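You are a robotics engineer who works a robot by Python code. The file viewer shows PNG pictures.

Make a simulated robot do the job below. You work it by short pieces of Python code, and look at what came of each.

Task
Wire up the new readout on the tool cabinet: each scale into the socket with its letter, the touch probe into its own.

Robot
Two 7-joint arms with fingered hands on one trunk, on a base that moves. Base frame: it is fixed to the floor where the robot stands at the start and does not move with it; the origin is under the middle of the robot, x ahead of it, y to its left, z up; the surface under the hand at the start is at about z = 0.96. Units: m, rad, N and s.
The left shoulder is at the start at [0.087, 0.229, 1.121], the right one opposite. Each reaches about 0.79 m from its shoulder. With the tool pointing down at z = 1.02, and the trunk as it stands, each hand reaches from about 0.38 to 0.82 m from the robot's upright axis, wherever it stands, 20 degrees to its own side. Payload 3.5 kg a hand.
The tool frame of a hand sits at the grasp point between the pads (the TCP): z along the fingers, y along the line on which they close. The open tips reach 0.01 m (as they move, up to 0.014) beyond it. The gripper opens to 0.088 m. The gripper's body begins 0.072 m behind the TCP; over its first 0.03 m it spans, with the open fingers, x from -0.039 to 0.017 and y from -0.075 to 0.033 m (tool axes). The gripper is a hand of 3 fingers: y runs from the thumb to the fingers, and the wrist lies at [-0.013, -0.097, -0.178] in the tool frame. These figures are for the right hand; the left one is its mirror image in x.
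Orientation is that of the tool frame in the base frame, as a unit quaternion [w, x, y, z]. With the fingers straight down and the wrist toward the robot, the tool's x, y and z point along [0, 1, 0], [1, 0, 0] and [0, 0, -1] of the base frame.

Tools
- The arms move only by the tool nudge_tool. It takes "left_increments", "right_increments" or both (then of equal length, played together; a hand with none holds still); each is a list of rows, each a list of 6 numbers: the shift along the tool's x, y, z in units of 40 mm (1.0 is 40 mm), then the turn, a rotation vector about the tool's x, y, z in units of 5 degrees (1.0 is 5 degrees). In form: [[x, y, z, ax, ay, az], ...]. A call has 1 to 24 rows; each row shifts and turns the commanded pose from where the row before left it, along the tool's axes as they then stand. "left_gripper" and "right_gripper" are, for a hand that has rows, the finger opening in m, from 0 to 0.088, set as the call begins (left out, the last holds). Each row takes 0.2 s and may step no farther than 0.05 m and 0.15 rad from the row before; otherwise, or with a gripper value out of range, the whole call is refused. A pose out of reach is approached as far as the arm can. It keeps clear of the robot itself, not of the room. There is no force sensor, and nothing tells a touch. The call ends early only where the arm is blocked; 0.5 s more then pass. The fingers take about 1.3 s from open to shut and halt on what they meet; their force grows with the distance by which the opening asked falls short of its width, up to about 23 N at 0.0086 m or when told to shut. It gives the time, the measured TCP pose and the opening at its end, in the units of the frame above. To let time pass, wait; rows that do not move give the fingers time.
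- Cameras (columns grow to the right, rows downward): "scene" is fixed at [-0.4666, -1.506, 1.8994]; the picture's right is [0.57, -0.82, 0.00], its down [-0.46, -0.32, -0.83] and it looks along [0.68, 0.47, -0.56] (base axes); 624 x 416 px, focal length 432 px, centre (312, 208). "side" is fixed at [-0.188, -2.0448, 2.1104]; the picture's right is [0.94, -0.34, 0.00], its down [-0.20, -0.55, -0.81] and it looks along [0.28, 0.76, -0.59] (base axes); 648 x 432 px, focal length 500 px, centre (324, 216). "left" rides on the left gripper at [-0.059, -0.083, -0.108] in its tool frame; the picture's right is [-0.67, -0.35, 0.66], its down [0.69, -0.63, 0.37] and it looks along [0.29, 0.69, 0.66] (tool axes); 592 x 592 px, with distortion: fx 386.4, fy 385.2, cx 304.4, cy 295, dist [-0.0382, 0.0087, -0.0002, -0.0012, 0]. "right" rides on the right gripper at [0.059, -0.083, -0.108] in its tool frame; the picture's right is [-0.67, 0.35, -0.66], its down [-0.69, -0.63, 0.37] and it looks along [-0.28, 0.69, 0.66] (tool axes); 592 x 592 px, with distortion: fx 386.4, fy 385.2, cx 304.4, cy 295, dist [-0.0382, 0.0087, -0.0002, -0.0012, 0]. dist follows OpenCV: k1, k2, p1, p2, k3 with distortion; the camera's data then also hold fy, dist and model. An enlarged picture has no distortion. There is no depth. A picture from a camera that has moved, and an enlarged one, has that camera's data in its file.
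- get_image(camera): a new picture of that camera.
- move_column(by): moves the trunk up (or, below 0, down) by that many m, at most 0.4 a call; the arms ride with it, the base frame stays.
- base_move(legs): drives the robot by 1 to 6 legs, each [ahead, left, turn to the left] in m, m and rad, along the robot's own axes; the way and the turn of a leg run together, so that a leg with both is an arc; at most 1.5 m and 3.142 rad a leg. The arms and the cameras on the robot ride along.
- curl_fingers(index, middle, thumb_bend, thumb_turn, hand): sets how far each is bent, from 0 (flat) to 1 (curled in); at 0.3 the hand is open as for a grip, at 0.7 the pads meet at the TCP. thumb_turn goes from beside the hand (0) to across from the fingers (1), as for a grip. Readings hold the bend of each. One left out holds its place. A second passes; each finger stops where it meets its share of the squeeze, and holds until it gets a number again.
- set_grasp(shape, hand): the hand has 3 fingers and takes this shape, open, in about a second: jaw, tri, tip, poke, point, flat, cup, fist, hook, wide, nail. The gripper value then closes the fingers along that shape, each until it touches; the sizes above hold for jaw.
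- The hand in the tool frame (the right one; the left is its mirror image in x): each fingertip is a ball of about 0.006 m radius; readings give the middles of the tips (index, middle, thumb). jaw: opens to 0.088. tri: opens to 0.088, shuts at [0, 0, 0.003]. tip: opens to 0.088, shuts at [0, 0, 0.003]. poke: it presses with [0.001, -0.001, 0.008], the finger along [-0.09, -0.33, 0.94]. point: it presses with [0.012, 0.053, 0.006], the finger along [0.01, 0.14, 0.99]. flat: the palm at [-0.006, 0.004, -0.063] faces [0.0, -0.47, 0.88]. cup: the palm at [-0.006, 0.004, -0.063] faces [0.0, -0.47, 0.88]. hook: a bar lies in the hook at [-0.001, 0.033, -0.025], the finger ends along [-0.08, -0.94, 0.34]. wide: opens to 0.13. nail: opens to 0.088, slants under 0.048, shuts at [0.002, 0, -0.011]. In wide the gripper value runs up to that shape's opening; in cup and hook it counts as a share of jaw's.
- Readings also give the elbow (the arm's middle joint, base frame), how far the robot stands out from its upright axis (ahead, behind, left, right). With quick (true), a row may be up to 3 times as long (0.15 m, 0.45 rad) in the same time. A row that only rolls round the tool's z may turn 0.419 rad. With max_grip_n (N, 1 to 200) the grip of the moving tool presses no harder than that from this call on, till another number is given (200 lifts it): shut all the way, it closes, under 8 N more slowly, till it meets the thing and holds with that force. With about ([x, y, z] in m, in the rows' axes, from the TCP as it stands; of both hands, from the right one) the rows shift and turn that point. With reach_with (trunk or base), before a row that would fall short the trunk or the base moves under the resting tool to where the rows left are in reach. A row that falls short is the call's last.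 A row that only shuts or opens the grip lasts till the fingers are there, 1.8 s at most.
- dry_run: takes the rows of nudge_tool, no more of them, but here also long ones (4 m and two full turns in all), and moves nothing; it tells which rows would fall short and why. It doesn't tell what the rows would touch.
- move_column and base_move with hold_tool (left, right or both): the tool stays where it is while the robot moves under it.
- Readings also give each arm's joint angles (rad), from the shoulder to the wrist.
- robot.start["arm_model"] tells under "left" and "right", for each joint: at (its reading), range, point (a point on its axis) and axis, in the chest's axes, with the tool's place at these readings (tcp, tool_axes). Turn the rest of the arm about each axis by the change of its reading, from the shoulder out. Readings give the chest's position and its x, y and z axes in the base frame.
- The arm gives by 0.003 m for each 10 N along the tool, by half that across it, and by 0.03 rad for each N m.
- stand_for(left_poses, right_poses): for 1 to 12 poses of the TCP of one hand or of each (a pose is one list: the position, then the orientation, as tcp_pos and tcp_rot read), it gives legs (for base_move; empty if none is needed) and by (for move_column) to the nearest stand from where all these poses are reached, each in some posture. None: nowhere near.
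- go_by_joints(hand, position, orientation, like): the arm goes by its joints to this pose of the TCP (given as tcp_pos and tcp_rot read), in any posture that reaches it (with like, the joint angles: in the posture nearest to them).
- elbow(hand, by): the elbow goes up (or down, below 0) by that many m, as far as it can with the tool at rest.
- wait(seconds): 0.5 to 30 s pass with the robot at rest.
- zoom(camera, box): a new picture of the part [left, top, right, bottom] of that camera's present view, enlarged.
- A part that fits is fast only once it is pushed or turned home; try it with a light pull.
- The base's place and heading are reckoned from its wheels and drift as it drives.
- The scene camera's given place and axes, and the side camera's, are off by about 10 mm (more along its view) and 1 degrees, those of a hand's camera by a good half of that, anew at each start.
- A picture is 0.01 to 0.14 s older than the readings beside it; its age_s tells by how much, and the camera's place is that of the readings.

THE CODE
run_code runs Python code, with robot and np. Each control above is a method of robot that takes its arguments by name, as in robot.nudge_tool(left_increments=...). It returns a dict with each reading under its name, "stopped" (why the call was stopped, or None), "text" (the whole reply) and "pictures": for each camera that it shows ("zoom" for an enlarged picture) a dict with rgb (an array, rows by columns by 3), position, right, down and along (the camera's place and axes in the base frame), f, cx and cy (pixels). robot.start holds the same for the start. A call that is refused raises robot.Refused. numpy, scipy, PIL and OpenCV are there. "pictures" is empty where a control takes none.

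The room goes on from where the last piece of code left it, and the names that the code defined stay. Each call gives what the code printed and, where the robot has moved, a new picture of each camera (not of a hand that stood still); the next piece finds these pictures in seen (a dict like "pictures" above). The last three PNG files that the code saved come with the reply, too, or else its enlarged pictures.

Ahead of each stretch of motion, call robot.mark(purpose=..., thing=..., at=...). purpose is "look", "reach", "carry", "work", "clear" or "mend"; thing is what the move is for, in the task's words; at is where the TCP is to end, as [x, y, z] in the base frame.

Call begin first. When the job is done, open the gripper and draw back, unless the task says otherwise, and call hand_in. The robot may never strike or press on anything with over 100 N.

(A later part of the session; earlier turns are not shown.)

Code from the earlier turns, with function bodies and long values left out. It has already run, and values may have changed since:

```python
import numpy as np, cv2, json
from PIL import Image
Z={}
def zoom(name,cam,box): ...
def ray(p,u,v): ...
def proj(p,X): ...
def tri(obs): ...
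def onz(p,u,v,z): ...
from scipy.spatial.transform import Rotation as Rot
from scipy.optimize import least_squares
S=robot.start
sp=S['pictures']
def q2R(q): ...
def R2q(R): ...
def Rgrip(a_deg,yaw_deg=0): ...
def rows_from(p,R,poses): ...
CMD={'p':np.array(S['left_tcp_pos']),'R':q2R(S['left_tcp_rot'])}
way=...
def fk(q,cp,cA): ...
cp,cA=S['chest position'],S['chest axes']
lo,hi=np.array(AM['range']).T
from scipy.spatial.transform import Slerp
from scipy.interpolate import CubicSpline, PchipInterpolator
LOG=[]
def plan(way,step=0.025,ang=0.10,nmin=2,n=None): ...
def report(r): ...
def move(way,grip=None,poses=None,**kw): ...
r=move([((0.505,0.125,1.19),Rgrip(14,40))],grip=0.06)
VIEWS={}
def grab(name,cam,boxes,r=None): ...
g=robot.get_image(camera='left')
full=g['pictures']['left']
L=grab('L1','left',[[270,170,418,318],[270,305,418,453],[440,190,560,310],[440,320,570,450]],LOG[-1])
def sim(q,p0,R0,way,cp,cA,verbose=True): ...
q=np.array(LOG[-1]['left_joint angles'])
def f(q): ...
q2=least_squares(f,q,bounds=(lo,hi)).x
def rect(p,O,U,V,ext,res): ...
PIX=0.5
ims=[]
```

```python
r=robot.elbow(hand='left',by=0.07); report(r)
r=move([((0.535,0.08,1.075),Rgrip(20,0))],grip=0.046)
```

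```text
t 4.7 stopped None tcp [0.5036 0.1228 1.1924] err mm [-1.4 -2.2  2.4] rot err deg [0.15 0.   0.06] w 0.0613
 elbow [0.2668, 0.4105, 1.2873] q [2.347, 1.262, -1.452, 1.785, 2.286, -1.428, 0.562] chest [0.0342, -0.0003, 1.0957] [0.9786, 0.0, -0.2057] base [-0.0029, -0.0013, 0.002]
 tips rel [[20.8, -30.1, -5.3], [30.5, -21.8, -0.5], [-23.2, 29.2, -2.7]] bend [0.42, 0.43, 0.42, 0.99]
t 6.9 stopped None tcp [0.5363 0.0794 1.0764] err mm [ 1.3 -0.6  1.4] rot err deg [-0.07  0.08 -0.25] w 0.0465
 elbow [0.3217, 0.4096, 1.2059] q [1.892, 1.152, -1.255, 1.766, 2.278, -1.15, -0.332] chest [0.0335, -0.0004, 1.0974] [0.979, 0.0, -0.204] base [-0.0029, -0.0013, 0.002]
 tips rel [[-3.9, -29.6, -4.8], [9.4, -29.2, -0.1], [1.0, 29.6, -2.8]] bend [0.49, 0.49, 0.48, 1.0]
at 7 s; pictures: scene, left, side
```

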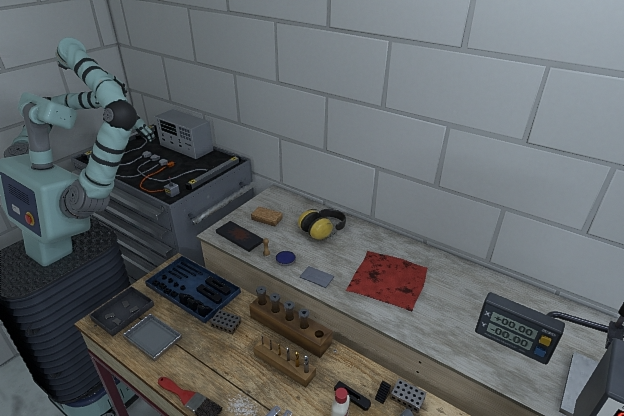

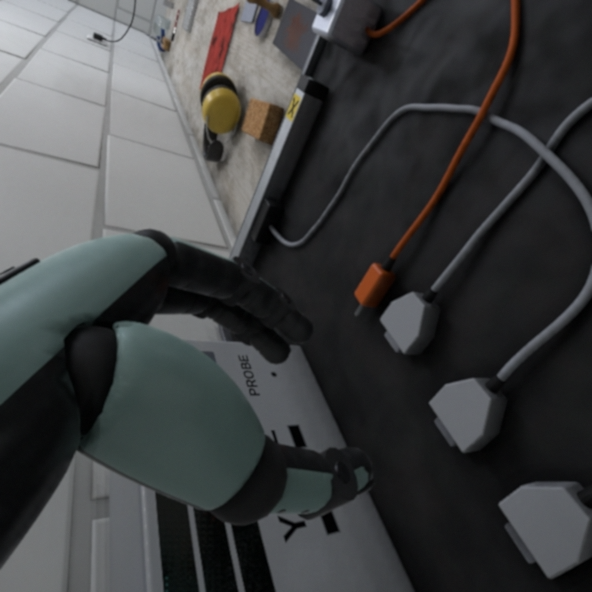

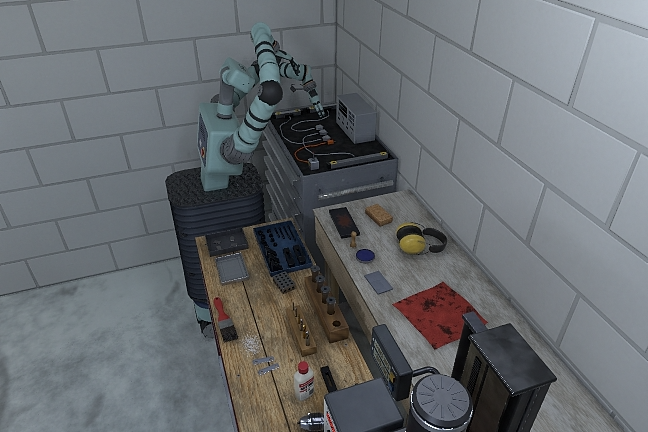

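```python
def snap(name,cam,boxes,save=()):
    L=grab(name,cam,boxes,LOG[-1]); VIEWS[name]['full']=robot.get_image(camera=cam)['pictures'][cam]
    for i in save: Image.fromarray(L[i]['rgb']).save(f'{name}_{i}.png')
    return L
snap('L2','left',[[215,300,363,448],[240,430,388,578],[340,250,460,370],[410,355,530,475],[472,465,592,585]],save=(0,3))
snap('R2','right',[[90,100,238,248],[160,170,308,318],[40,185,190,335]])
Image.fromarray(VIEWS['R2']['full']['rgb']).save('R2full.png')
snap('side2','side',[[303,95,378,145]]); snap('scene2','scene',[[130,110,220,170]])
```

```text
at 7 s; pictures: L2_0.png, L2_3.png, R2full.png
```

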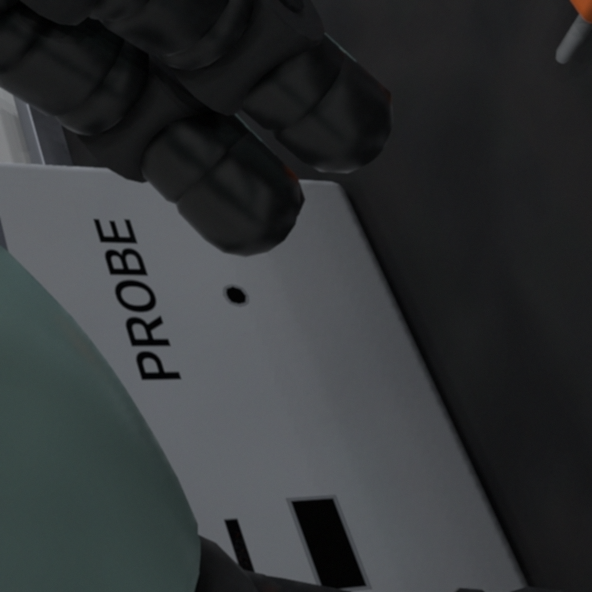

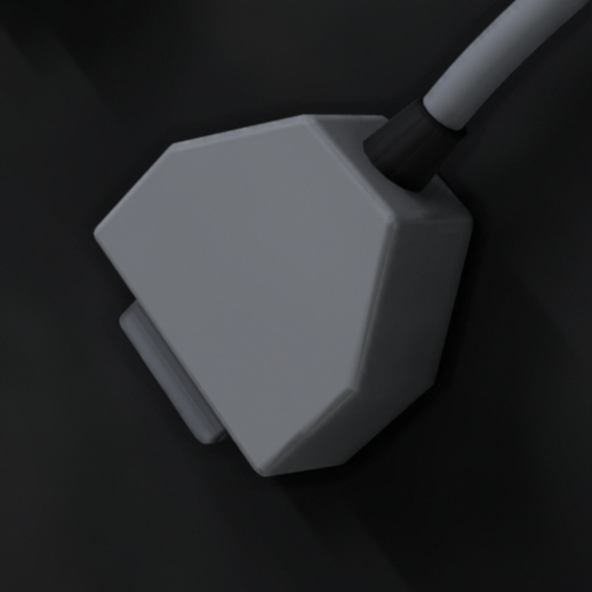

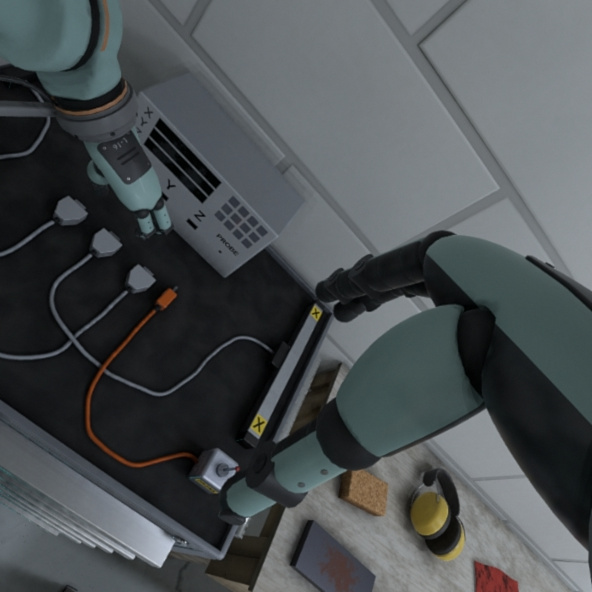

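```python
import pickle
# nominal mount of left camera in the tool frame
def camR(p): return np.array([p['right'],p['down'],p['along']]).T
def ortho(M):
    u,s,v=np.linalg.svd(M);return u@v
ms=[];ts=[]
for nm in ('L0','L1','L2'):
    rr=VIEWS[nm]['r'];pic=VIEWS[nm]['full'];R=q2R(rr['left_tcp_rot']);ms.append(R.T@camR(pic));ts.append(R.T@(pic['position']-rr['left_tcp_pos']))
RM=ortho(np.mean(ms,0));TM=np.mean(ts,0);print(RM,TM)
def corr(p,e,w=None):
    # e: mount error in camera axes (t, rotvec); w: reading error in base axes
    R=ortho(camR(p));t=p['position']+R@e[:3];R2=R@Rot.from_rotvec(e[3:]).as_matrix()
    if w is not None:
        c=p['position']-R@RM.T@TM; W=Rot.from_rotvec(w[3:]).as_matrix(); t=c+W@(t-c)+w[:3];R2=W@R2
    q=dict(p);q['position']=t;q['right'],q['down'],q['along']=R2.T;return q
FE={'sX':(0,0),'sY':(.059,0),'sZ':(.118,0),'sP':(.177,0),'lX':(0,.0255),'lY':(.059,.027),'lZ':(.118,.0255),'mX':(-.0145,.094),'mY':(-.0145,.0755),'mZ':(-.0145,.0552)}
for i in range(4):
    for j in range(3): FE[f'k{i}{j}']=(0.1388+0.0184*i,0.0935-0.0192*j)
OBS=[] # view, zoom idx, feature, u, v, sigma(px)
def add(v,i,d,s=2): 
    for k,(a,b) in d.items(): OBS.append((v,i,k,a,b,s))
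add('R0',0,{'sX':(127.5,120),'sY':(249.5,240),'sZ':(365.5,355),'sP':(475,462),'k02':(474,323),'k00':(529,268),'lX':(153,79)})
add('L0',0,{'sX':(132,452),'sY':(268.5,333),'sZ':(414.5,206.5),'sP':(570.5,71),'k02':(429,63),'mZ':(36,417),'lX':(105,423)})
add('side',0,{'sX':(374.5,88),'sY':(410,128),'sZ':(447,172),'sP':(485,216)})
add('scene',0,{'sX':(239,120),'sY':(307,147),'sZ':(377,174),'sP':(449.5,201),'k00':(374,27),'k32':(455,118)})
add('L1',0,{'sZ':(395.5,496),'sP':(398,286),'k00':(109,330),'k30':(123,113),'k32':(245,166),'k02':(237,370)})
add('L1',1,{'sX':(387.5,427.5),'sY':(391,183.5),'lX':(311,426),'mZ':(209,495),'mX':(63,496)})
add('L2',0,{'sP':(236,295)})
add('L2',3,{'p2a':(263,476),'p2b':(94,235),'p2c':(172,146),'p2d':(305,118),'p2e':(393,222),'p2f':(354,391)},5)
add('L1',3,{'p2a':(144,211),'p2b':(136,47),'p2c':(217,40),'p2d':(306,82),'p2e':(311,154),'p2f':(226,208),'p1a':(162,541),'p1b':(153,359),'p1c':(240,363),'p1d':(333,426),'p1e':(340,506),'p1f':(251,552)},3)
add('L0',1,{'p1a':(175,421),'p1b':(299,324),'p2a':(407,240),'p2b':(541,137),'p1f':(231,474),'p2f':(469,288)},3)
add('R0',1,{'p1a':(113,46),'p1b':(190,116),'p2a':(255,174),'p2b':(326,239),'p2c':(285,262),'p2d':(232,270)},3)
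add('side',0,{'p1a':(217,142),'p1b':(235,165),'p2a':(251,185),'p2b':(268,208)},2)
add('scene',0,{'p1a':(97,217),'p1b':(135,231),'p2a':(164,245),'p2b':(202,260)},2)
def panel(g):
    return np.array(g[:3]),np.array([np.sin(g[3]),-np.cos(g[3]),0]),np.array([0,0,1.])
def BA(OBS,sw=(0.0008,0.002),verbose=True):
    vs=sorted({o[0] for o in OBS});cams=sorted({VIEWS[v]['cam'] for v in vs});hv=[v for v in vs if VIEWS[v]['cam'] in('left','right')]
    fs=sorted({o[2] for o in OBS if o[2] in FE and o[2][0]!='s'});ps=sorted({o[2] for o in OBS if o[2] not in FE})
    def un(x):
        i=0;D={}
        D['g']=x[:5];D['zt']=x[5];i=6
        D['e']={c:x[i+6*k:i+6*k+6] for k,c in enumerate(cams)};i+=6*len(cams)
        D['w']={c:x[i+6*k:i+6*k+6] for k,c in enumerate(hv)};i+=6*len(hv)
        D['f']={c:x[i+2*k:i+2*k+2] for k,c in enumerate(fs)};i+=2*len(fs)
        for k,c in enumerate(('sX','sY','sZ','sP')): D['f'][c]=np.array([k*D['g'][4],0])
        O,U,V=panel(D['g']);D['X']={c:O+f[0]*U+f[1]*V for c,f in D['f'].items()}
        for k,c in enumerate(ps): D['X'][c]=np.r_[x[i+2*k:i+2*k+2],D['zt']]
        return D
    x0=np.r_[0.665,0.134,1.0,0,0.059,0.975,np.zeros(6*(len(cams)+len(hv))),np.ravel([FE[f] for f in fs]),np.tile([0.56,0.1],len(ps))]
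    def res(x):
        D=un(x);r=[];C={}
        for v,i,k,a,b,s in OBS:
            if (v,i) not in C: C[v,i]=corr(VIEWS[v]['z'][i],D['e'][VIEWS[v]['cam']],D['w'].get(v))
            r+=list((proj(C[v,i],D['X'][k])-[a,b])/s)
        for c in cams:
            k=0.55 if c in('left','right') else 1
            r+=list(D['e'][c][:3]/(0.008*k))+list(D['e'][c][3:]/(0.014*k))
        for v in hv: r+=list(D['w'][v][:3]/sw[0])+list(D['w'][v][3:]/sw[1])
        return np.array(r)
    s=least_squares(res,x0,x_scale=0.001,loss='soft_l1',f_scale=2);D=un(s.x);sd=un(np.sqrt(np.diag(np.linalg.inv(s.jac.T@s.jac))))
    D['res']=s.fun[:2*len(OBS)].reshape(-1,2)
    if verbose:
        print('panel',D['g'],'+-',sd['g'],'plug top',D['zt'].round(4),sd['zt'].round(4),'rms',np.sqrt((D['res']**2).mean()).round(2))
        for c in cams: print(c,D['e'][c],'+-',sd['e'][c])
        for c in hv: print(c,D['w'][c])
    return D
D=BA(OBS)
for k in sorted(D['X']):
    if k[0]=='p': print(k,D['X'][k])
```

```text
[[-0.6707  0.6848  0.285 ]
 [-0.3493 -0.6306  0.6931]
 [ 0.6543  0.3653  0.6621]] [-0.0593 -0.0842 -0.1081]
panel [ 0.6585  0.1375  1.0005 -0.0031  0.0581] +- [0.0019 0.002  0.004  0.0055 0.0003] plug top 0.9731 0.0041 rms 0.38
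left [ 0.0015 -0.0066  0.009   0.0063 -0.0041 -0.0046] +- [0.0029 0.0023 0.003  0.0056 0.0046 0.0041]
right [ 0.001  -0.0003 -0.0057  0.0053 -0.0074 -0.0016] +- [0.0033 0.0031 0.0037 0.0056 0.0056 0.0047]
scene [-0.0038  0.0023 -0.0009 -0.0086 -0.006  -0.008 ] +- [0.0073 0.0074 0.0072 0.0046 0.0036 0.0059]
side [-0.0021  0.0001  0.0011 -0.0044 -0.0112 -0.0043] +- [0.0077 0.0075 0.0076 0.0032 0.0035 0.0079]
L0 [ 0.0001 -0.0002  0.     -0.0004 -0.0002  0.0002]
L1 [ 0.0003  0.0002  0.0001  0.0002 -0.0006 -0.0005]
L2 [-0.0003 -0.0001 -0.0002  0.      0.0002  0.0005]
R0 [-0.0001  0.      0.0001  0.0004  0.0001  0.0005]
p1a [0.5662 0.1535 0.9731]
p1b [0.5662 0.122  0.9731]
p1c [0.5498 0.1221 0.9731]
p1d [0.5346 0.1317 0.9731]
p1e [0.5346 0.1445 0.9731]
p1f [0.5502 0.1536 0.9731]
p2a [0.566  0.0954 0.9731]
p2b [0.5658 0.0641 0.9731]
p2c [0.5497 0.0645 0.9731]
p2d [0.5344 0.0734 0.9731]
p2e [0.5347 0.0864 0.9731]
p2f [0.5505 0.0954 0.9731]
at 7 s; pictures: none, as the robot has not moved
```

```python
def cam(v,i,D_=None):
    D_=D_ or D; V=VIEWS[v]; p=V['full'] if i=='full' else V['z'][i]
    return corr(p,D_['e'][V['cam']],D_['w'].get(v))
def blobs(v,i,p=None,feats=None,search=0.005):
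    p=p or cam(v,i);O,U,V=panel(D['g']);out=[]
    for k in feats or FE:
        f=np.array(D['f'].get(k,FE[k]));hw={'s':(0.014,0.009),'l':(0.014,0.014),'m':(0.0095,0.0088),'k':(0.0092,0.0096)}[k[0]]
        if k=='sP':hw=(0.006,0.006)
        ok=True;f0=f.copy()
        for it in range(3):
            im,m,us,vs=rect(p,O,U,V,(f[0]-hw[0],f[0]+hw[0],f[1]-hw[1],f[1]+hw[1]),0.0001)
            if not m.all(): ok=False;break
            g=cv2.GaussianBlur(im.astype(np.float32).mean(2),(0,0),1.5)
            bg=np.percentile(g,85);fg=np.percentile(g,2)
            if bg-fg<10: ok=False;break
            n,lab,st,ce=cv2.connectedComponentsWithStats((g<(bg+fg)/2).astype(np.uint8))
            if n<2: ok=False;break
            j=1+np.argmax(st[1:,4]);f=np.array([us[0]+ce[j][0]*1e-4,vs[0]+ce[j][1]*1e-4])
        if not ok or np.linalg.norm(f-f0)>search: continue
        x,y,w,h,a=st[j]
        if x==0 or y==0 or x+w>=len(us) or y+h>=len(vs): continue
        uv=proj(p,O+f[0]*U+f[1]*V);out.append((k,uv,(w/10,h/10,a/100),f-f0))
    return out
for v in ('L0','L1','L2','R0','R2','side','scene'):
    for i in range(len(VIEWS[v]['z'])):
        for k,uv,sz,df in blobs(v,i):
            if k[0] in 'sl' : print(v,i,k,uv.round(1),sz,(df*1000).round(1))
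def toolpose(v):
    p=VIEWS[v]['full'];R=ortho(camR(p))@RM.T;return p['position']-R@TM,R
def draw(p,pts,rad=None,gain=2.0,lines=()):
    im=np.clip(p['rgb'].astype(float)*gain,0,255).astype(np.uint8).copy()
    for X in pts:
        uv=proj(p,X)-PIX;r=3 if rad is None else rad*p['f']/((X-p['position'])@p['along'])
        cv2.circle(im,tuple(int(x*16) for x in uv),int(r*16),(255,0,0),1,cv2.LINE_AA,4)
    for A,B in lines:
        cv2.line(im,tuple(int(x*16) for x in proj(p,A)-PIX),tuple(int(x*16) for x in proj(p,B)-PIX),(0,255,0),1,cv2.LINE_AA,4)
    return im
t,R=toolpose('L2');tips=t+np.array(VIEWS['L2']['r']['left_fingertips'])@R.T
Image.fromarray(np.hstack([draw(cam('L2',0),tips,0.006),draw(cam('L2',1),tips,0.006)])).save('o1.png')
Image.fromarray(draw(cam('R2',0),tips,0.006)).save('o2.png')
Image.fromarray(np.vstack([draw(corr(VIEWS['side2']['z'][0],D['e']['side']),tips,0.006,1.5)[:,:624],draw(corr(VIEWS['scene2']['z'][0],D['e']['scene']),tips,0.006,1.5)])).save('o3.png')
```

```text
L0 0 sX [131.6 452.4] (np.float64(18.1), np.float64(8.9), np.float64(159.09)) [ 0. -0.]
L0 0 sY [268.2 333.9] (np.float64(18.1), np.float64(8.9), np.float64(159.21)) [-0.  -0.1]
L0 0 sZ [414.4 207.2] (np.float64(18.1), np.float64(8.9), np.float64(159.62)) [ 0.  -0.3]
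L0 0 sP [570.6  71.4] (np.float64(4.5), np.float64(4.2), np.float64(15.18)) [-0.  -0.3]
L0 0 lX [105.1 422.4] (np.float64(13.7), np.float64(15.9), np.float64(93.23)) [0.  0.2]
L0 0 lY [243.6 297.5] (np.float64(13.6), np.float64(15.9), np.float64(74.0)) [-1.2 -0.8]
L0 0 lZ [395.2 167.5] (np.float64(13.1), np.float64(16.0), np.float64(87.1)) [-2.1 -0.9]
L1 0 sZ [395.  496.5] (np.float64(18.2), np.float64(9.1), np.float64(163.34)) [-0.1 -0.1]
L1 0 sP [397.6 285.9] (np.float64(4.5), np.float64(4.4), np.float64(15.4)) [-0.1  0. ]
L1 0 lZ [324.8 478.4] (np.float64(13.2), np.float64(16.3), np.float64(95.61)) [-2.2 -0.8]
L1 1 sX [387.9 428. ] (np.float64(18.3), np.float64(9.1), np.float64(164.88)) [-0.2 -0. ]
L1 1 sY [391.1 183.2] (np.float64(18.2), np.float64(9.1), np.float64(163.72)) [-0.1 -0. ]
L1 1 lX [311.3 425.7] (np.float64(14.6), np.float64(16.2), np.float64(103.77)) [-0.1 -0. ]
L1 1 lY [313.6 172. ] (np.float64(14.2), np.float64(16.2), np.float64(79.46)) [-1.3 -0.8]
L2 0 sP [236.1 295.4] (np.float64(4.6), np.float64(4.4), np.float64(15.95)) [ 0.1 -0. ]
L2 1 sY [357.3 367.6] (np.float64(12.6), np.float64(9.1), np.float64(107.96)) [-3.1 -0.2]
L2 1 lY [208.2 382.1] (np.float64(14.7), np.float64(16.4), np.float64(84.57)) [-1.2 -0.9]
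R0 0 sX [127.7 120.3] (np.float64(18.2), np.float64(9.1), np.float64(164.05)) [0.3 0. ]
R0 0 sY [249.8 240.9] (np.float64(18.2), np.float64(9.1), np.float64(163.22)) [0.1 0. ]
R0 0 sZ [365.5 354.9] (np.float64(18.2), np.float64(9.1), np.float64(162.66)) [-0.   0.1]
R0 0 sP [474.9 462.7] (np.float64(4.6), np.float64(4.4), np.float64(16.1)) [-0.3  0.2]
R0 0 lX [152.6  78.9] (np.float64(14.7), np.float64(16.3), np.float64(104.34)) [0.5 0. ]
R0 0 lY [279.1 201.9] (np.float64(14.3), np.float64(16.2), np.float64(80.4)) [-0.8 -0.7]
R0 0 lZ [395.2 322.6] (np.float64(13.2), np.float64(16.3), np.float64(97.31)) [-2.  -0.8]
R0 1 sY [484.6  46.5] (np.float64(18.2), np.float64(9.1), np.float64(162.69)) [ 0.2 -0. ]
R2 0 sZ [410.8 498. ] (np.float64(18.1), np.float64(9.1), np.float64(163.59)) [0.3 0. ]
R2 0 lY [324. 344.] (np.float64(14.3), np.float64(16.1), np.float64(80.0)) [-0.4 -0.6]
R2 0 lZ [440.8 465.2] (np.float64(13.1), np.float64(16.2), np.float64(97.07)) [-1.6 -0.6]
R2 1 sZ [130.2 217.8] (np.float64(18.1), np.float64(9.1), np.float64(163.42)) [0.2 0.1]
R2 1 sP [242. 328.] (np.float64(4.6), np.float64(4.4), np.float64(16.04)) [0.1 0.2]
R2 1 lZ [160.7 184.7] (np.float64(13.1), np.float64(16.2), np.float64(97.18)) [-1.6 -0.6]
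side 0 sX [374.3  88.1] (np.float64(18.7), np.float64(9.6), np.float64(171.09)) [-0.2 -0.5]
side 0 sY [409.7 129.2] (np.float64(18.5), np.float64(9.7), np.float64(168.72)) [-0.2 -0.4]
side 0 sZ [446.5 171.8] (np.float64(18.3), np.float64(9.5), np.float64(168.36)) [-0.2 -0.3]
side 0 sP [484.9 216.2] (np.float64(5.0), np.float64(4.7), np.float64(17.45)) [ 0.1 -0.1]
side 0 lX [375.9  51.6] (np.float64(14.6), np.float64(16.7), np.float64(89.99)) [ 1.6 -1.4]
side 0 lY [411.2  87.5] (np.float64(14.2), np.float64(17.1), np.float64(88.95)) [-0.2 -0.8]
side 0 lZ [448.1 132.6] (np.float64(13.3), np.float64(16.8), np.float64(102.52)) [-1.2 -1. ]
scene 0 sX [238.8 120.7] (np.float64(18.5), np.float64(9.5), np.float64(169.05)) [-1.2 -0.9]
scene 0 sY [307.1 146.8] (np.float64(18.4), np.float64(9.5), np.float64(168.7)) [-0.8 -0.6]
scene 0 sZ [377.2 173.7] (np.float64(18.4), np.float64(9.5), np.float64(168.42)) [-0.5 -0.3]
scene 0 sP [449.4 201.3] (np.float64(4.7), np.float64(4.6), np.float64(16.77)) [-0.1 -0. ]
scene 0 lX [231.1  80.6] (np.float64(14.6), np.float64(16.6), np.float64(107.08)) [-0.6 -0.8]
scene 0 lY [299.1 104. ] (np.float64(14.4), np.float64(16.7), np.float64(82.76)) [-1.2 -1.2]
scene 0 lZ [370.  133.2] (np.float64(13.4), np.float64(16.6), np.float64(104.36)) [-1.9 -1.1]
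at 7 s; pictures: o1.png, o2.png, o3.png
```

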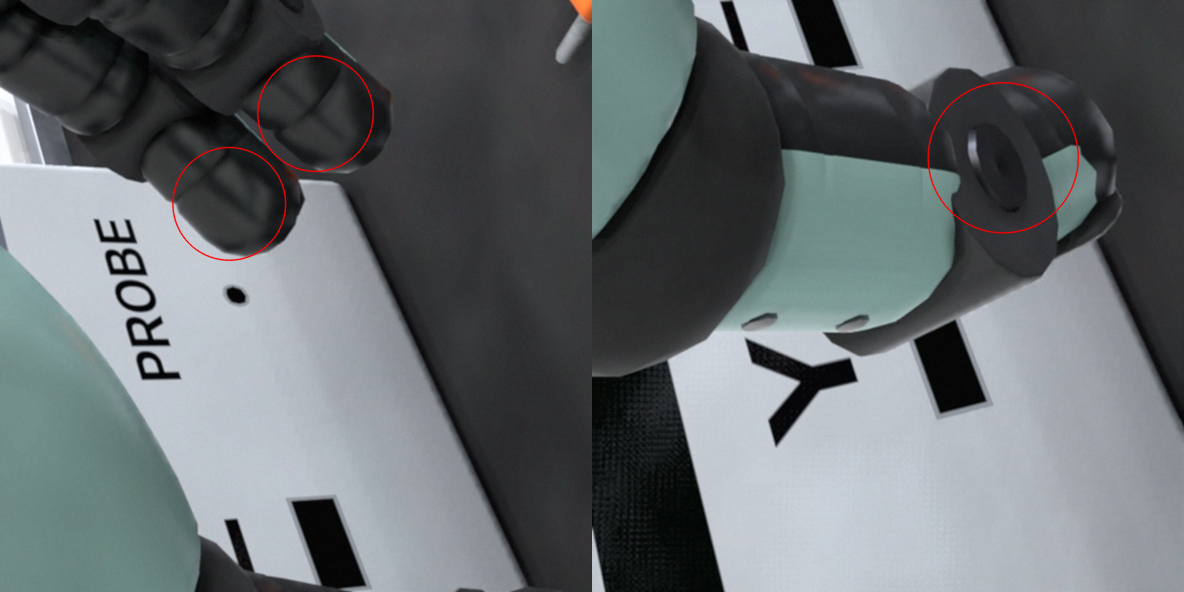

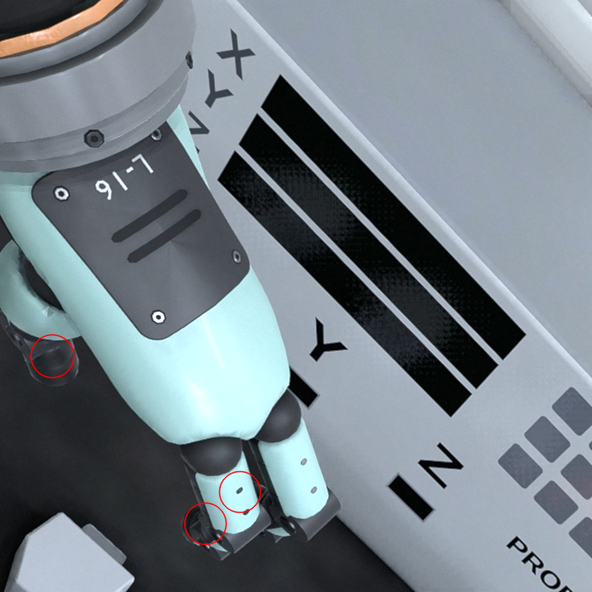

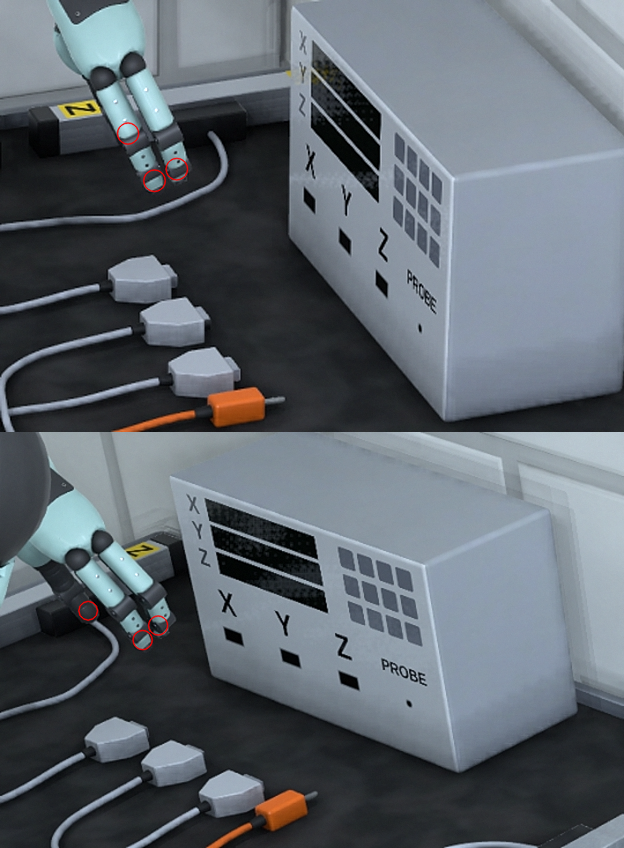

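```python
def toolpose(v,w=None):
    p=VIEWS[v]['full'];R=ortho(camR(p))@RM.T;t=p['position']-R@TM
    if w is not None: t=t+w[:3];R=Rot.from_rotvec(w[3:]).as_matrix()@R
    return t,R
OB=[o for o in OBS if o[2][0]=='p']
for v in ('L0','L1','L2','R0','R2','side','scene'):
    for i in range(len(VIEWS[v]['z'])):
        for k,uv,sz,df in blobs(v,i):
            if v=='L2' and k=='sY': continue
            if v in('side','scene') and k[0] in 'lm': continue
            OB.append((v,i,k,uv[0],uv[1],0.6))
for v in ('side2','scene2'):
    for k,uv,sz,df in blobs(v,0):
        if k[0] in 'sk': OB.append((v,0,k,uv[0],uv[1],0.6))
TIP=[('L2',0,'L2',0,334,115,8),('L2',0,'L2',1,244,197,8),('L2',1,'L2',2,448,142,12),('R2',0,'L2',2,56,365,5),('side2',0,'L2',0,153,181,3),('side2',0,'L2',1,178,171,3),('scene2',0,'L2',0,143,640-432,3),('scene2',0,'L2',1,164,627-432,3)]
def BA(OBS,TIP,sw=(0.0007,0.002),verbose=True):
    vs=sorted({o[0] for o in OBS});cams=sorted({VIEWS[v]['cam'] for v in vs});hv=[v for v in vs if VIEWS[v]['cam'] in('left','right')]
    fs=sorted({o[2] for o in OBS if o[2] in FE and o[2][0]!='s'});ps=sorted({o[2] for o in OBS if o[2] not in FE})
    def un(x):
        i=0;D={}
        D['g']=x[:5];D['zt']=x[5];i=6
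        D['e']={c:x[i+6*k:i+6*k+6] for k,c in enumerate(cams)};i+=6*len(cams)
        D['w']={c:x[i+6*k:i+6*k+6] for k,c in enumerate(hv)};i+=6*len(hv)
        D['f']={c:x[i+2*k:i+2*k+2] for k,c in enumerate(fs)};i+=2*len(fs)
        for k,c in enumerate(('sX','sY','sZ','sP')): D['f'][c]=np.array([k*D['g'][4],0])
        O,U,V=panel(D['g']);D['X']={c:O+f[0]*U+f[1]*V for c,f in D['f'].items()}
        for k,c in enumerate(ps): D['X'][c]=np.r_[x[i+2*k:i+2*k+2],D['zt']]
        return D
    x0=np.r_[0.66,0.137,1.0,0,0.058,0.975,np.zeros(6*(len(cams)+len(hv))),np.ravel([FE[f] for f in fs]),np.tile([0.56,0.1],len(ps))]
    def res(x):
        D=un(x);r=[];C={}
        def c(v,i):
            if (v,i) not in C: C[v,i]=corr(VIEWS[v]['z'][i],D['e'][VIEWS[v]['cam']],D['w'].get(v))
            return C[v,i]
        for v,i,k,a,b,s in OBS: r+=list((proj(c(v,i),D['X'][k])-[a,b])/s)
        for v,i,lv,j,a,b,s in TIP:
            t,R=toolpose(lv,D['w'][lv]);r+=list((proj(c(v,i),t+R@np.array(VIEWS[lv]['r']['left_fingertips'][j]))-[a,b])/s)
        for c_ in cams:
            k=0.55 if c_ in('left','right') else 1
            r+=list(D['e'][c_][:3]/(0.009*k))+list(D['e'][c_][3:]/(0.014*k))
        for v in hv: r+=list(D['w'][v][:3]/sw[0])+list(D['w'][v][3:]/sw[1])
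        return np.array(r)
    s=least_squares(res,x0,x_scale=0.001,loss='soft_l1',f_scale=2,max_nfev=40);D=un(s.x);sd=un(np.sqrt(np.diag(np.linalg.inv(s.jac.T@s.jac))))
    D['res']=s.fun[:2*len(OBS)].reshape(-1,2)
    if verbose:
        print('panel',D['g'],'+-',sd['g'],'plug top',D['zt'].round(4),sd['zt'].round(4),'rms',np.sqrt((D['res']**2).mean()).round(2))
        for c in cams: print(c,D['e'][c],'+-',sd['e'][c])
        for c in hv: print(c,D['w'][c])
        print('tip res',s.fun[2*len(OBS):2*len(OBS)+2*len(TIP)].round(1))
    return D
D=BA(OB,TIP)
for k in sorted(D['X']):
    if k[0]=='p': print(k,D['X'][k])
print([(o[:3],r.round(1)) for o,r in zip(OB,D['res']) if np.abs(r).max()>2])
```

```text
panel [0.6582 0.1384 1.0021 0.0001 0.0581] +- [0.0009 0.0008 0.0009 0.0032 0.0001] plug top 0.9748 0.001 rms 0.64
left [-0.0001 -0.0069  0.0084  0.0039 -0.0035 -0.0064] +- [0.0006 0.0007 0.0008 0.0031 0.0019 0.0025]
right [ 0.0002 -0.001  -0.0089  0.0064 -0.0045 -0.0034] +- [0.0016 0.0016 0.0014 0.003  0.003  0.0028]
scene [-0.0112  0.0091 -0.0034 -0.0039 -0.0022 -0.0094] +- [0.0056 0.0045 0.006  0.0025 0.0026 0.0026]
side [-0.0032 -0.0006 -0.0019 -0.0041 -0.0102 -0.0082] +- [0.0065 0.0041 0.0066 0.0016 0.0024 0.0029]
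L0 [ 0.0002 -0.0004  0.     -0.0007 -0.0009  0.0004]
L1 [ 0.0003  0.0002 -0.      0.0002 -0.0011 -0.0007]
L2 [-0.0002  0.0001 -0.0001  0.0008  0.0004  0.0011]
R0 [-0.      0.     -0.0001  0.0004 -0.0001 -0.    ]
R2 [-0.0001  0.      0.0002 -0.0002  0.0001  0.0005]
tip res [-0.3 -0.7  0.2  0.3 -1.5  0.7  0.1 -0.5  0.7  1.  -0.1  0.5  0.3  0.8
 -1.5  0.3]
p1a [0.566  0.1541 0.9748]
p1b [0.566  0.1225 0.9748]
p1c [0.5497 0.1226 0.9748]
p1d [0.5346 0.1321 0.9748]
p1e [0.5345 0.1448 0.9748]
p1f [0.55   0.154  0.9748]
p2a [0.566  0.0959 0.9748]
p2b [0.5659 0.0647 0.9748]
p2c [0.5498 0.065  0.9748]
p2d [0.5345 0.0739 0.9748]
p2e [0.5348 0.0868 0.9748]
p2f [0.5505 0.0958 0.9748]
[(('R0', 1, 'p2c'), array([2.9, 0.3])), (('R0', 1, 'p2d'), array([ 2.8, -0.3])), (('R2', 0, 'mZ'), array([-7.4,  6.9]))]
at 7 s; pictures: none, as the robot has not moved
```

```python
from scipy.spatial import ConvexHull
from scipy.ndimage import map_coordinates, gaussian_filter
# plug frame: origin centre of the body's front face, x along the nose, z up
def fib(n):
    i=np.arange(n)+.5;ph=np.arccos(1-2*i/n);th=np.pi*(1+5**.5)*i
    return np.c_[np.cos(th)*np.sin(ph),np.sin(th)*np.sin(ph),np.cos(ph)]
def parts(dm):
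    W,L1,L,Wb,H,rb,nw,nh,nl,rn=dm
    h=[(-rb,W/2-rb),(-rb,-W/2+rb),(-L1,-W/2+rb),(-L+rb,-Wb/2),(-L+rb,Wb/2),(-L1,W/2-rb)]
    body=np.array([(x,y,z) for z in (H/2-rb,-H/2+rb) for x,y in h])
    nose=np.array([(x,y,z) for x in (-0.003,nl-rn) for y in (nw/2-rn,-nw/2+rn) for z in (nh/2-rn,-nh/2+rn)])
    return [(body,rb),(nose,rn)]
def projN(p,X):
    d=X-p['position'];z=d@p['along'];return np.c_[p['cx']+p['f']*(d@p['right'])/z,p['cy']+p['f']*(d@p['down'])/z],z
def sil_samples(p,t,R,prt,ds=6):
    out=[];H_=[]
    for V,r in prt:
        uv,z=projN(p,t+V@R.T);H_.append((uv,z,ConvexHull(uv)))
    for k,(uv,z,h) in enumerate(H_):
        vs=h.vertices
        for a,b in zip(vs,np.roll(vs,-1)):
            e=uv[b]-uv[a];l=np.linalg.norm(e);n=np.array([e[1],-e[0]])/l
            for s in np.arange(ds/2,l,ds)/l:
                q=uv[a]+s*e+n*prt[k][1]*p['f']/z[a]
                hid=False
                for k2,(uv2,z2,h2) in enumerate(H_):
                    if k2!=k and (h2.equations@np.r_[q,1]).max()<(prt[k2][1]+0.0004)*p['f']/z2.mean(): hid=True
                if not hid: out.append((k,a,b,s))
    return np.array(out)
def sil_pts(p,t,R,prt,sm):
    Q=np.zeros((len(sm),2));N=Q.copy()
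    for k,(V,r) in enumerate(prt):
        m=sm[:,0]==k
        if not m.any(): continue
        uv,z=projN(p,t+V@R.T);a=sm[m,1].astype(int);b=sm[m,2].astype(int);s=sm[m,3]
        e=uv[b]-uv[a];n=np.c_[e[:,1],-e[:,0]]/np.linalg.norm(e,axis=1)[:,None];q=uv[a]+s[:,None]*e
        xn=(q-[p['cx'],p['cy']])/p['f'];k_=np.sqrt(1+((xn*n).sum(1))**2)
        Q[m]=q+n*(k_*r*p['f']/(z[a]+s*(z[b]-z[a])))[:,None];N[m]=n
    return Q,N
def chan(p,mode):
    im=p['rgb'].astype(float)
    return gaussian_filter(np.sqrt(im.mean(2)) if mode=='g' else np.sqrt(np.clip(im[...,0]-im[...,2],0,None)+8),1.0)
def find_edges(G,Q,N,rng,thr=0.12,sign=-1):
    s=np.arange(-rng,rng+.01,0.25);T=np.c_[-N[:,1],N[:,0]];pr=0
    for o in (-2,-1,0,1,2):
        X=Q[:,None]+s[None,:,None]*N[:,None]+o*T[:,None]-PIX;pr=pr+map_coordinates(G,[X[...,1],X[...,0]],order=1,mode='nearest')/5
    g=np.gradient(gaussian_filter(pr,(0,2)),0.25,axis=1);g=np.abs(g) if sign==0 else sign*g
    j=np.argmax(g*np.exp(-0.5*(s/(rng*0.9))**2),1);gm=g[np.arange(len(j)),j]
    ok=(gm>thr)&(j>1)&(j<len(s)-2)&(Q[:,0]>4)&(Q[:,1]>4)&(Q[:,0]<G.shape[1]-4)&(Q[:,1]<G.shape[0]-4)
    return Q+s[j][:,None]*N,ok
def Rz(a): return Rot.from_rotvec([0,0,a]).as_matrix()
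def overlay(p,t,R,prt,E=None,gain=2.0):
    im=np.clip(p['rgb'].astype(float)*gain,0,255).astype(np.uint8).copy()
    Q,N=sil_pts(p,t,R,prt,sil_samples(p,t,R,prt,5))
    for q in Q: cv2.circle(im,tuple(int(x*16) for x in q-PIX),12,(255,0,0),-1,cv2.LINE_AA,4)
    if E is not None:
        for q in E: cv2.circle(im,tuple(int(x*16) for x in q-PIX),12,(0,255,0),-1,cv2.LINE_AA,4)
    return im
dm=np.array([0.032,0.0155,0.032,0.0125,0.015,0.0008,0.017,0.008,0.006,0.001])
PL={'Z':np.array([0.5665,0.1383,0]),'X':np.array([0.5663,0.0803,0]),'Y':np.array([0.566,0.0222,0])}
use=[('L1',3,'Z'),('L1',3,'X'),('L1',2,'Y'),('L2',3,'X'),('L2',4,'Z'),('L2',2,'Y'),('R0',1,'Z'),('R0',1,'X'),('R0',1,'Y'),('L0',1,'Z'),('L0',1,'X')]
x=np.r_[dm,0.9675,PL['Z'],PL['X'],PL['Y'],np.zeros(2*len(use))];x00=x.copy()
def unp(x): return x[:10],{k:(np.r_[x[11+3*i:13+3*i],x[10]],Rz(x[13+3*i])) for i,k in enumerate('ZXY')},x[20:].reshape(-1,2)
CS=[cam(v,i) for v,i,k in use];GS=[chan(c,'g') for c in CS]
for rng in (12,8,5,4):
    d_,Ps,off=unp(x);prt=parts(d_);EE=[]
    for c,G,(v,i,k),o in zip(CS,GS,use,off):
        sm=sil_samples(c,*Ps[k],prt);Q,N=sil_pts(c,*Ps[k],prt,sm);E,ok=find_edges(G,Q+o,N,rng);EE.append((sm[ok],E[ok]))
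    def res(x):
        d_,Ps,off=unp(x);prt=parts(d_);r=[]
        for c,(v,i,k),(sm,E),o in zip(CS,use,EE,off):
            Q,N=sil_pts(c,*Ps[k],prt,sm);r.append(((Q+o-E)*N).sum(1))
        return np.r_[np.concatenate(r),off.ravel()/1.0,(x[:10]-x00[:10])/np.r_[[.002]*5,.0002,.002,.002,.002,.0002]]
    s=least_squares(res,x,x_scale=np.r_[np.ones(20)*.001,np.ones(2*len(use))],loss='cauchy',f_scale=1);x=s.x
print('dims mm',x[:10]*1000,'z',x[10],x[11:20].reshape(3,3),'off',x[20:].round(1),'med',np.median(np.abs(s.fun)))
dm,PS,off=unp(x);PRT=parts(dm)
Image.fromarray(np.hstack([overlay(CS[j],*PS[use[j][2]],PRT,EE[j][1]) for j in (1,3)])).save('o1.png')
Image.fromarray(np.hstack([overlay(CS[j],*PS[use[j][2]],PRT,EE[j][1]) for j in (4,5)])).save('o2.png')
```

```text
dims mm [32.3316 15.8024 32.308  12.1451 15.4157  1.7213 16.9073  8.186   6.411
  1.3731] z 0.9671853335030526 [[ 0.5669  0.1383  0.    ]
 [ 0.5669  0.0801 -0.0018]
 [ 0.5655  0.0161 -0.1098]] off [ 0.   0.6  0.3  0.8  0.6 -0.  -0.1 -0.  -0.5  0.  -0.   0.3  0.1 -0.2
 -0.2 -0.5  1.6  0.1 -0.3  0.2 -0.2  0.9] med 0.03171637444638914
at 7 s; pictures: o1.png, o2.png
```

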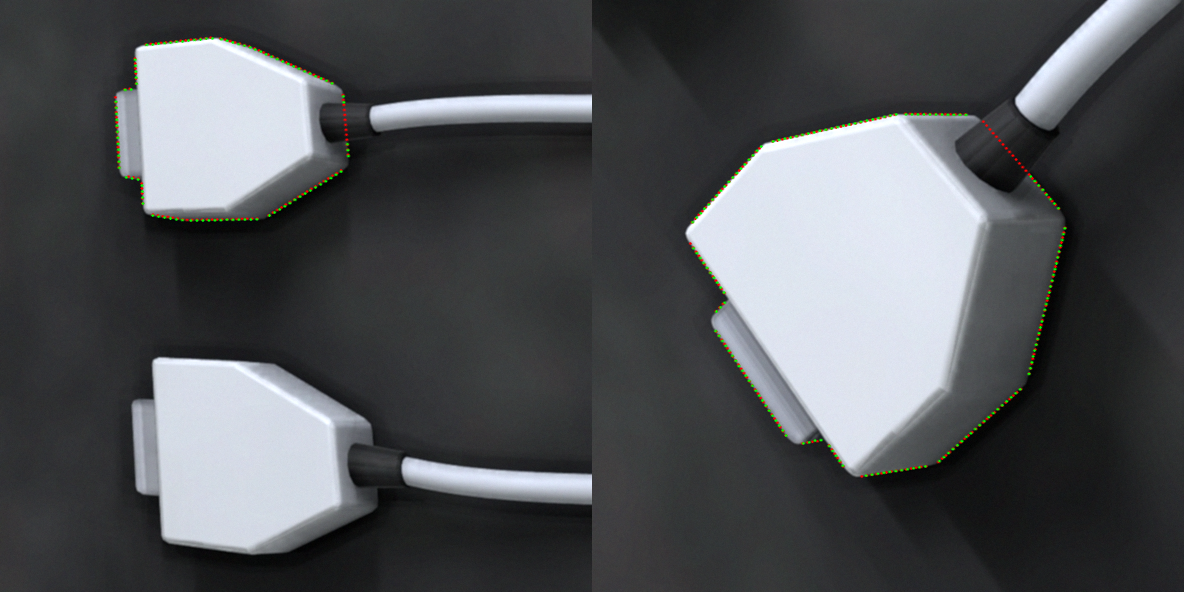

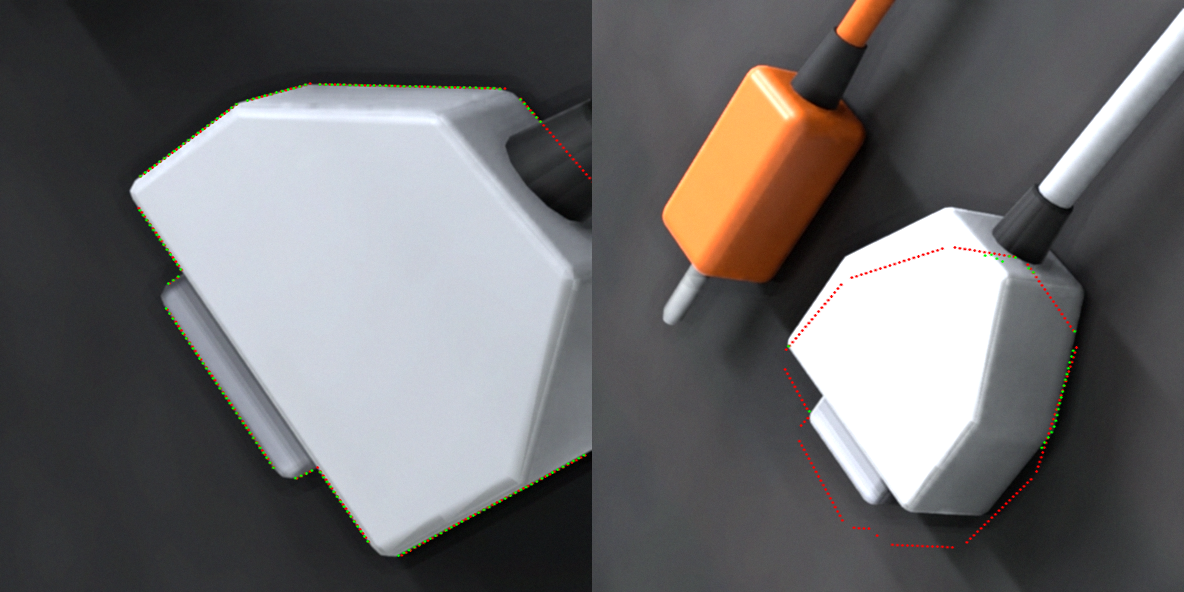

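```python
def fitplug(cs,t,R,prt=None,rngs=(30,15,8,4),prior=(0.003,0.08),free=(0,1,2,3,4,5),masks=None,sign=-1,mode='g',wts=None,thr=0.12,verbose=True):
    prt=prt or PRT;Gs=[chan(c,mode) for c in cs];x=np.zeros(len(free));free=list(free)
    def pose(x):
        y=np.zeros(6);y[free]=x;return t+y[:3],Rot.from_rotvec(y[3:]).as_matrix()@R
    pw=np.r_[[prior[0]]*3,[prior[1]]*3][free]
    for rng in rngs:
        EE=[]
        for j,(c,G) in enumerate(zip(cs,Gs)):
            tt,RR=pose(x);sm=sil_samples(c,tt,RR,prt);Q,N=sil_pts(c,tt,RR,prt,sm)
            sc=min(1,c['f']/((tt-c['position'])@c['along'])/10000)
            E,ok=find_edges(G,Q,N,max(3,rng*sc),thr,sign)
            if masks and masks[j] is not None: ok&=masks[j](Q)
            EE.append((sm[ok],E[ok]))
        def res(x):
            tt,RR=pose(x);r=[]
            for j,(c,(sm,E)) in enumerate(zip(cs,EE)):
                if len(sm): Q,N=sil_pts(c,tt,RR,prt,sm);r.append(((Q-E)*N).sum(1)*(wts[j] if wts else 1))
            return np.r_[np.concatenate(r),x/pw]
        s=least_squares(res,x,x_scale=pw,loss='cauchy',f_scale=max(0.7,rng/5));x=s.x
    tt,RR=pose(x)
    if verbose: print('plug',tt,'rot deg',np.degrees(Rot.from_matrix(RR).as_rotvec()).round(2),'n',[len(e[0]) for e in EE],'med',np.median(np.abs(s.fun)).round(2),'sd',(np.sqrt(np.diag(np.linalg.inv(s.jac.T@s.jac)))*1000).round(2))
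    return tt,RR,[e[1] for e in EE]
t,R,E=fitplug([cam('L2',2),cam('L1',2),cam('R0',1)],np.array([0.561,0.0165,0.9672]),np.eye(3),free=(0,1,5));PS['Y']=(t,R)
GR=Rgrip(22,-4);GO=np.array([-0.0165,0,0.0047])
tp=PS['X'][0]+GO;print(tp)
r=move([(tp+[-0.002,0,0.04],GR),(tp,GR)],step=0.014)
```

```text
plug [0.5614 0.0159 0.9672] rot deg [ 0.    0.   -0.15] n [130, 101, 50] med 0.24 sd [0.02 0.03 2.  ]
[0.5504 0.0801 0.9719]
t 9.4 stopped None tcp [0.5491 0.0793 0.9717] err mm [-1.3 -0.8 -0.2] rot err deg [-0.07 -0.15  0.13] w 0.0465
 elbow [0.3349, 0.4172, 1.1479] q [1.702, 1.119, -1.295, 1.813, 2.073, -0.946, -0.497] chest [0.0359, 0.0005, 1.0918] [0.9773, -0.0001, -0.212] base [-0.0029, -0.0013, 0.002]
 tips rel [[-5.6, -29.3, -5.0], [7.5, -29.8, 0.2], [3.0, 29.5, -2.8]] bend [0.49, 0.49, 0.48, 1.0]
at 9 s; pictures: scene, left, side
```

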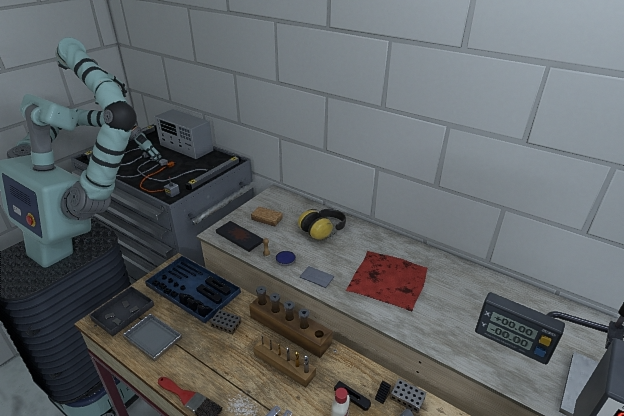

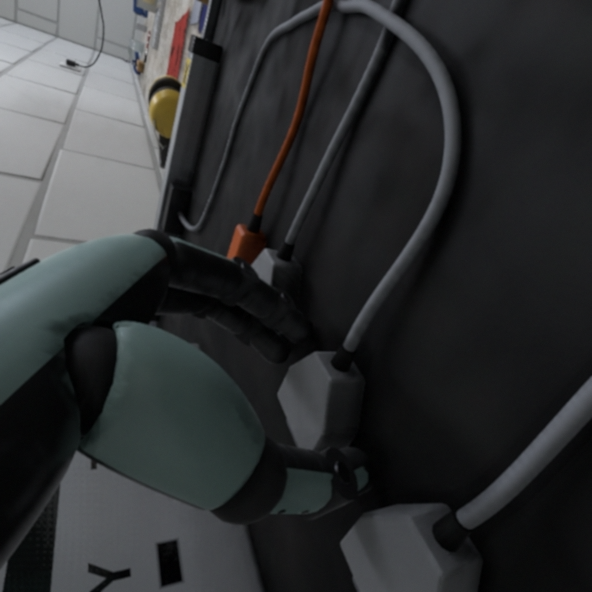

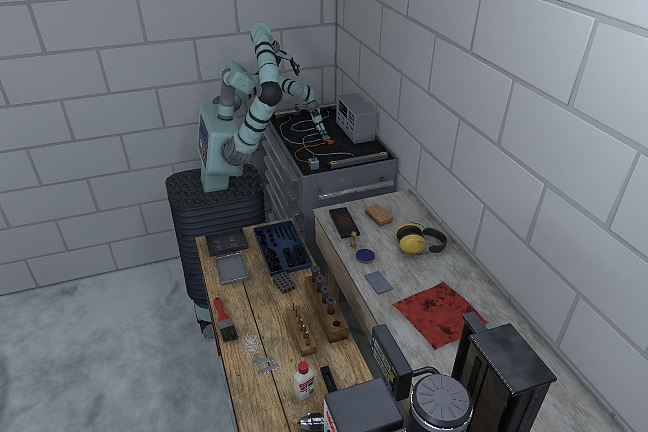

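```python
snap('L3','left',[[240,300,400,460],[70,470,192,592],[330,470,490,592]])
snap('side3','side',[[303,112,357,148]]);snap('scene3','scene',[[135,135,195,175]]);snap('R3','right',[[50,175,170,295]])
c=cam('L3',0);t,R,E=fitplug([c],*PS['X'],rngs=(20,12,6,4),thr=0.06)
tt,TR=toolpose('L3');tips=tt+np.array(LOG[-1]['left_fingertips'])@TR.T
print('tips in plug frame mm',((tips-t)@R*1000).round(1))
im=overlay(c,t,R,PRT,E[0],3)
Image.fromarray(np.hstack([im,np.clip(VIEWS['R3']['z'][0]['rgb']*1.8,0,255).astype(np.uint8)])).save('o1.png')
Image.fromarray(np.clip(np.vstack([VIEWS['side3']['z'][0]['rgb'][:,:624],VIEWS['scene3']['z'][0]['rgb']])*1.6,0,255).astype(np.uint8)).save('o2.png')
```

```text
plug [0.5655 0.0793 0.9687] rot deg [-0.39  0.04 -0.45] n [140] med 0.14 sd [0.13 0.12 0.1  2.96 2.69 2.77]
tips in plug frame mm [[-22.9 -31.4  -0.1]
 [ -9.8 -31.9   5.1]
 [-14.6  27.3   2.5]]
at 9 s; pictures: o1.png, o2.png
```

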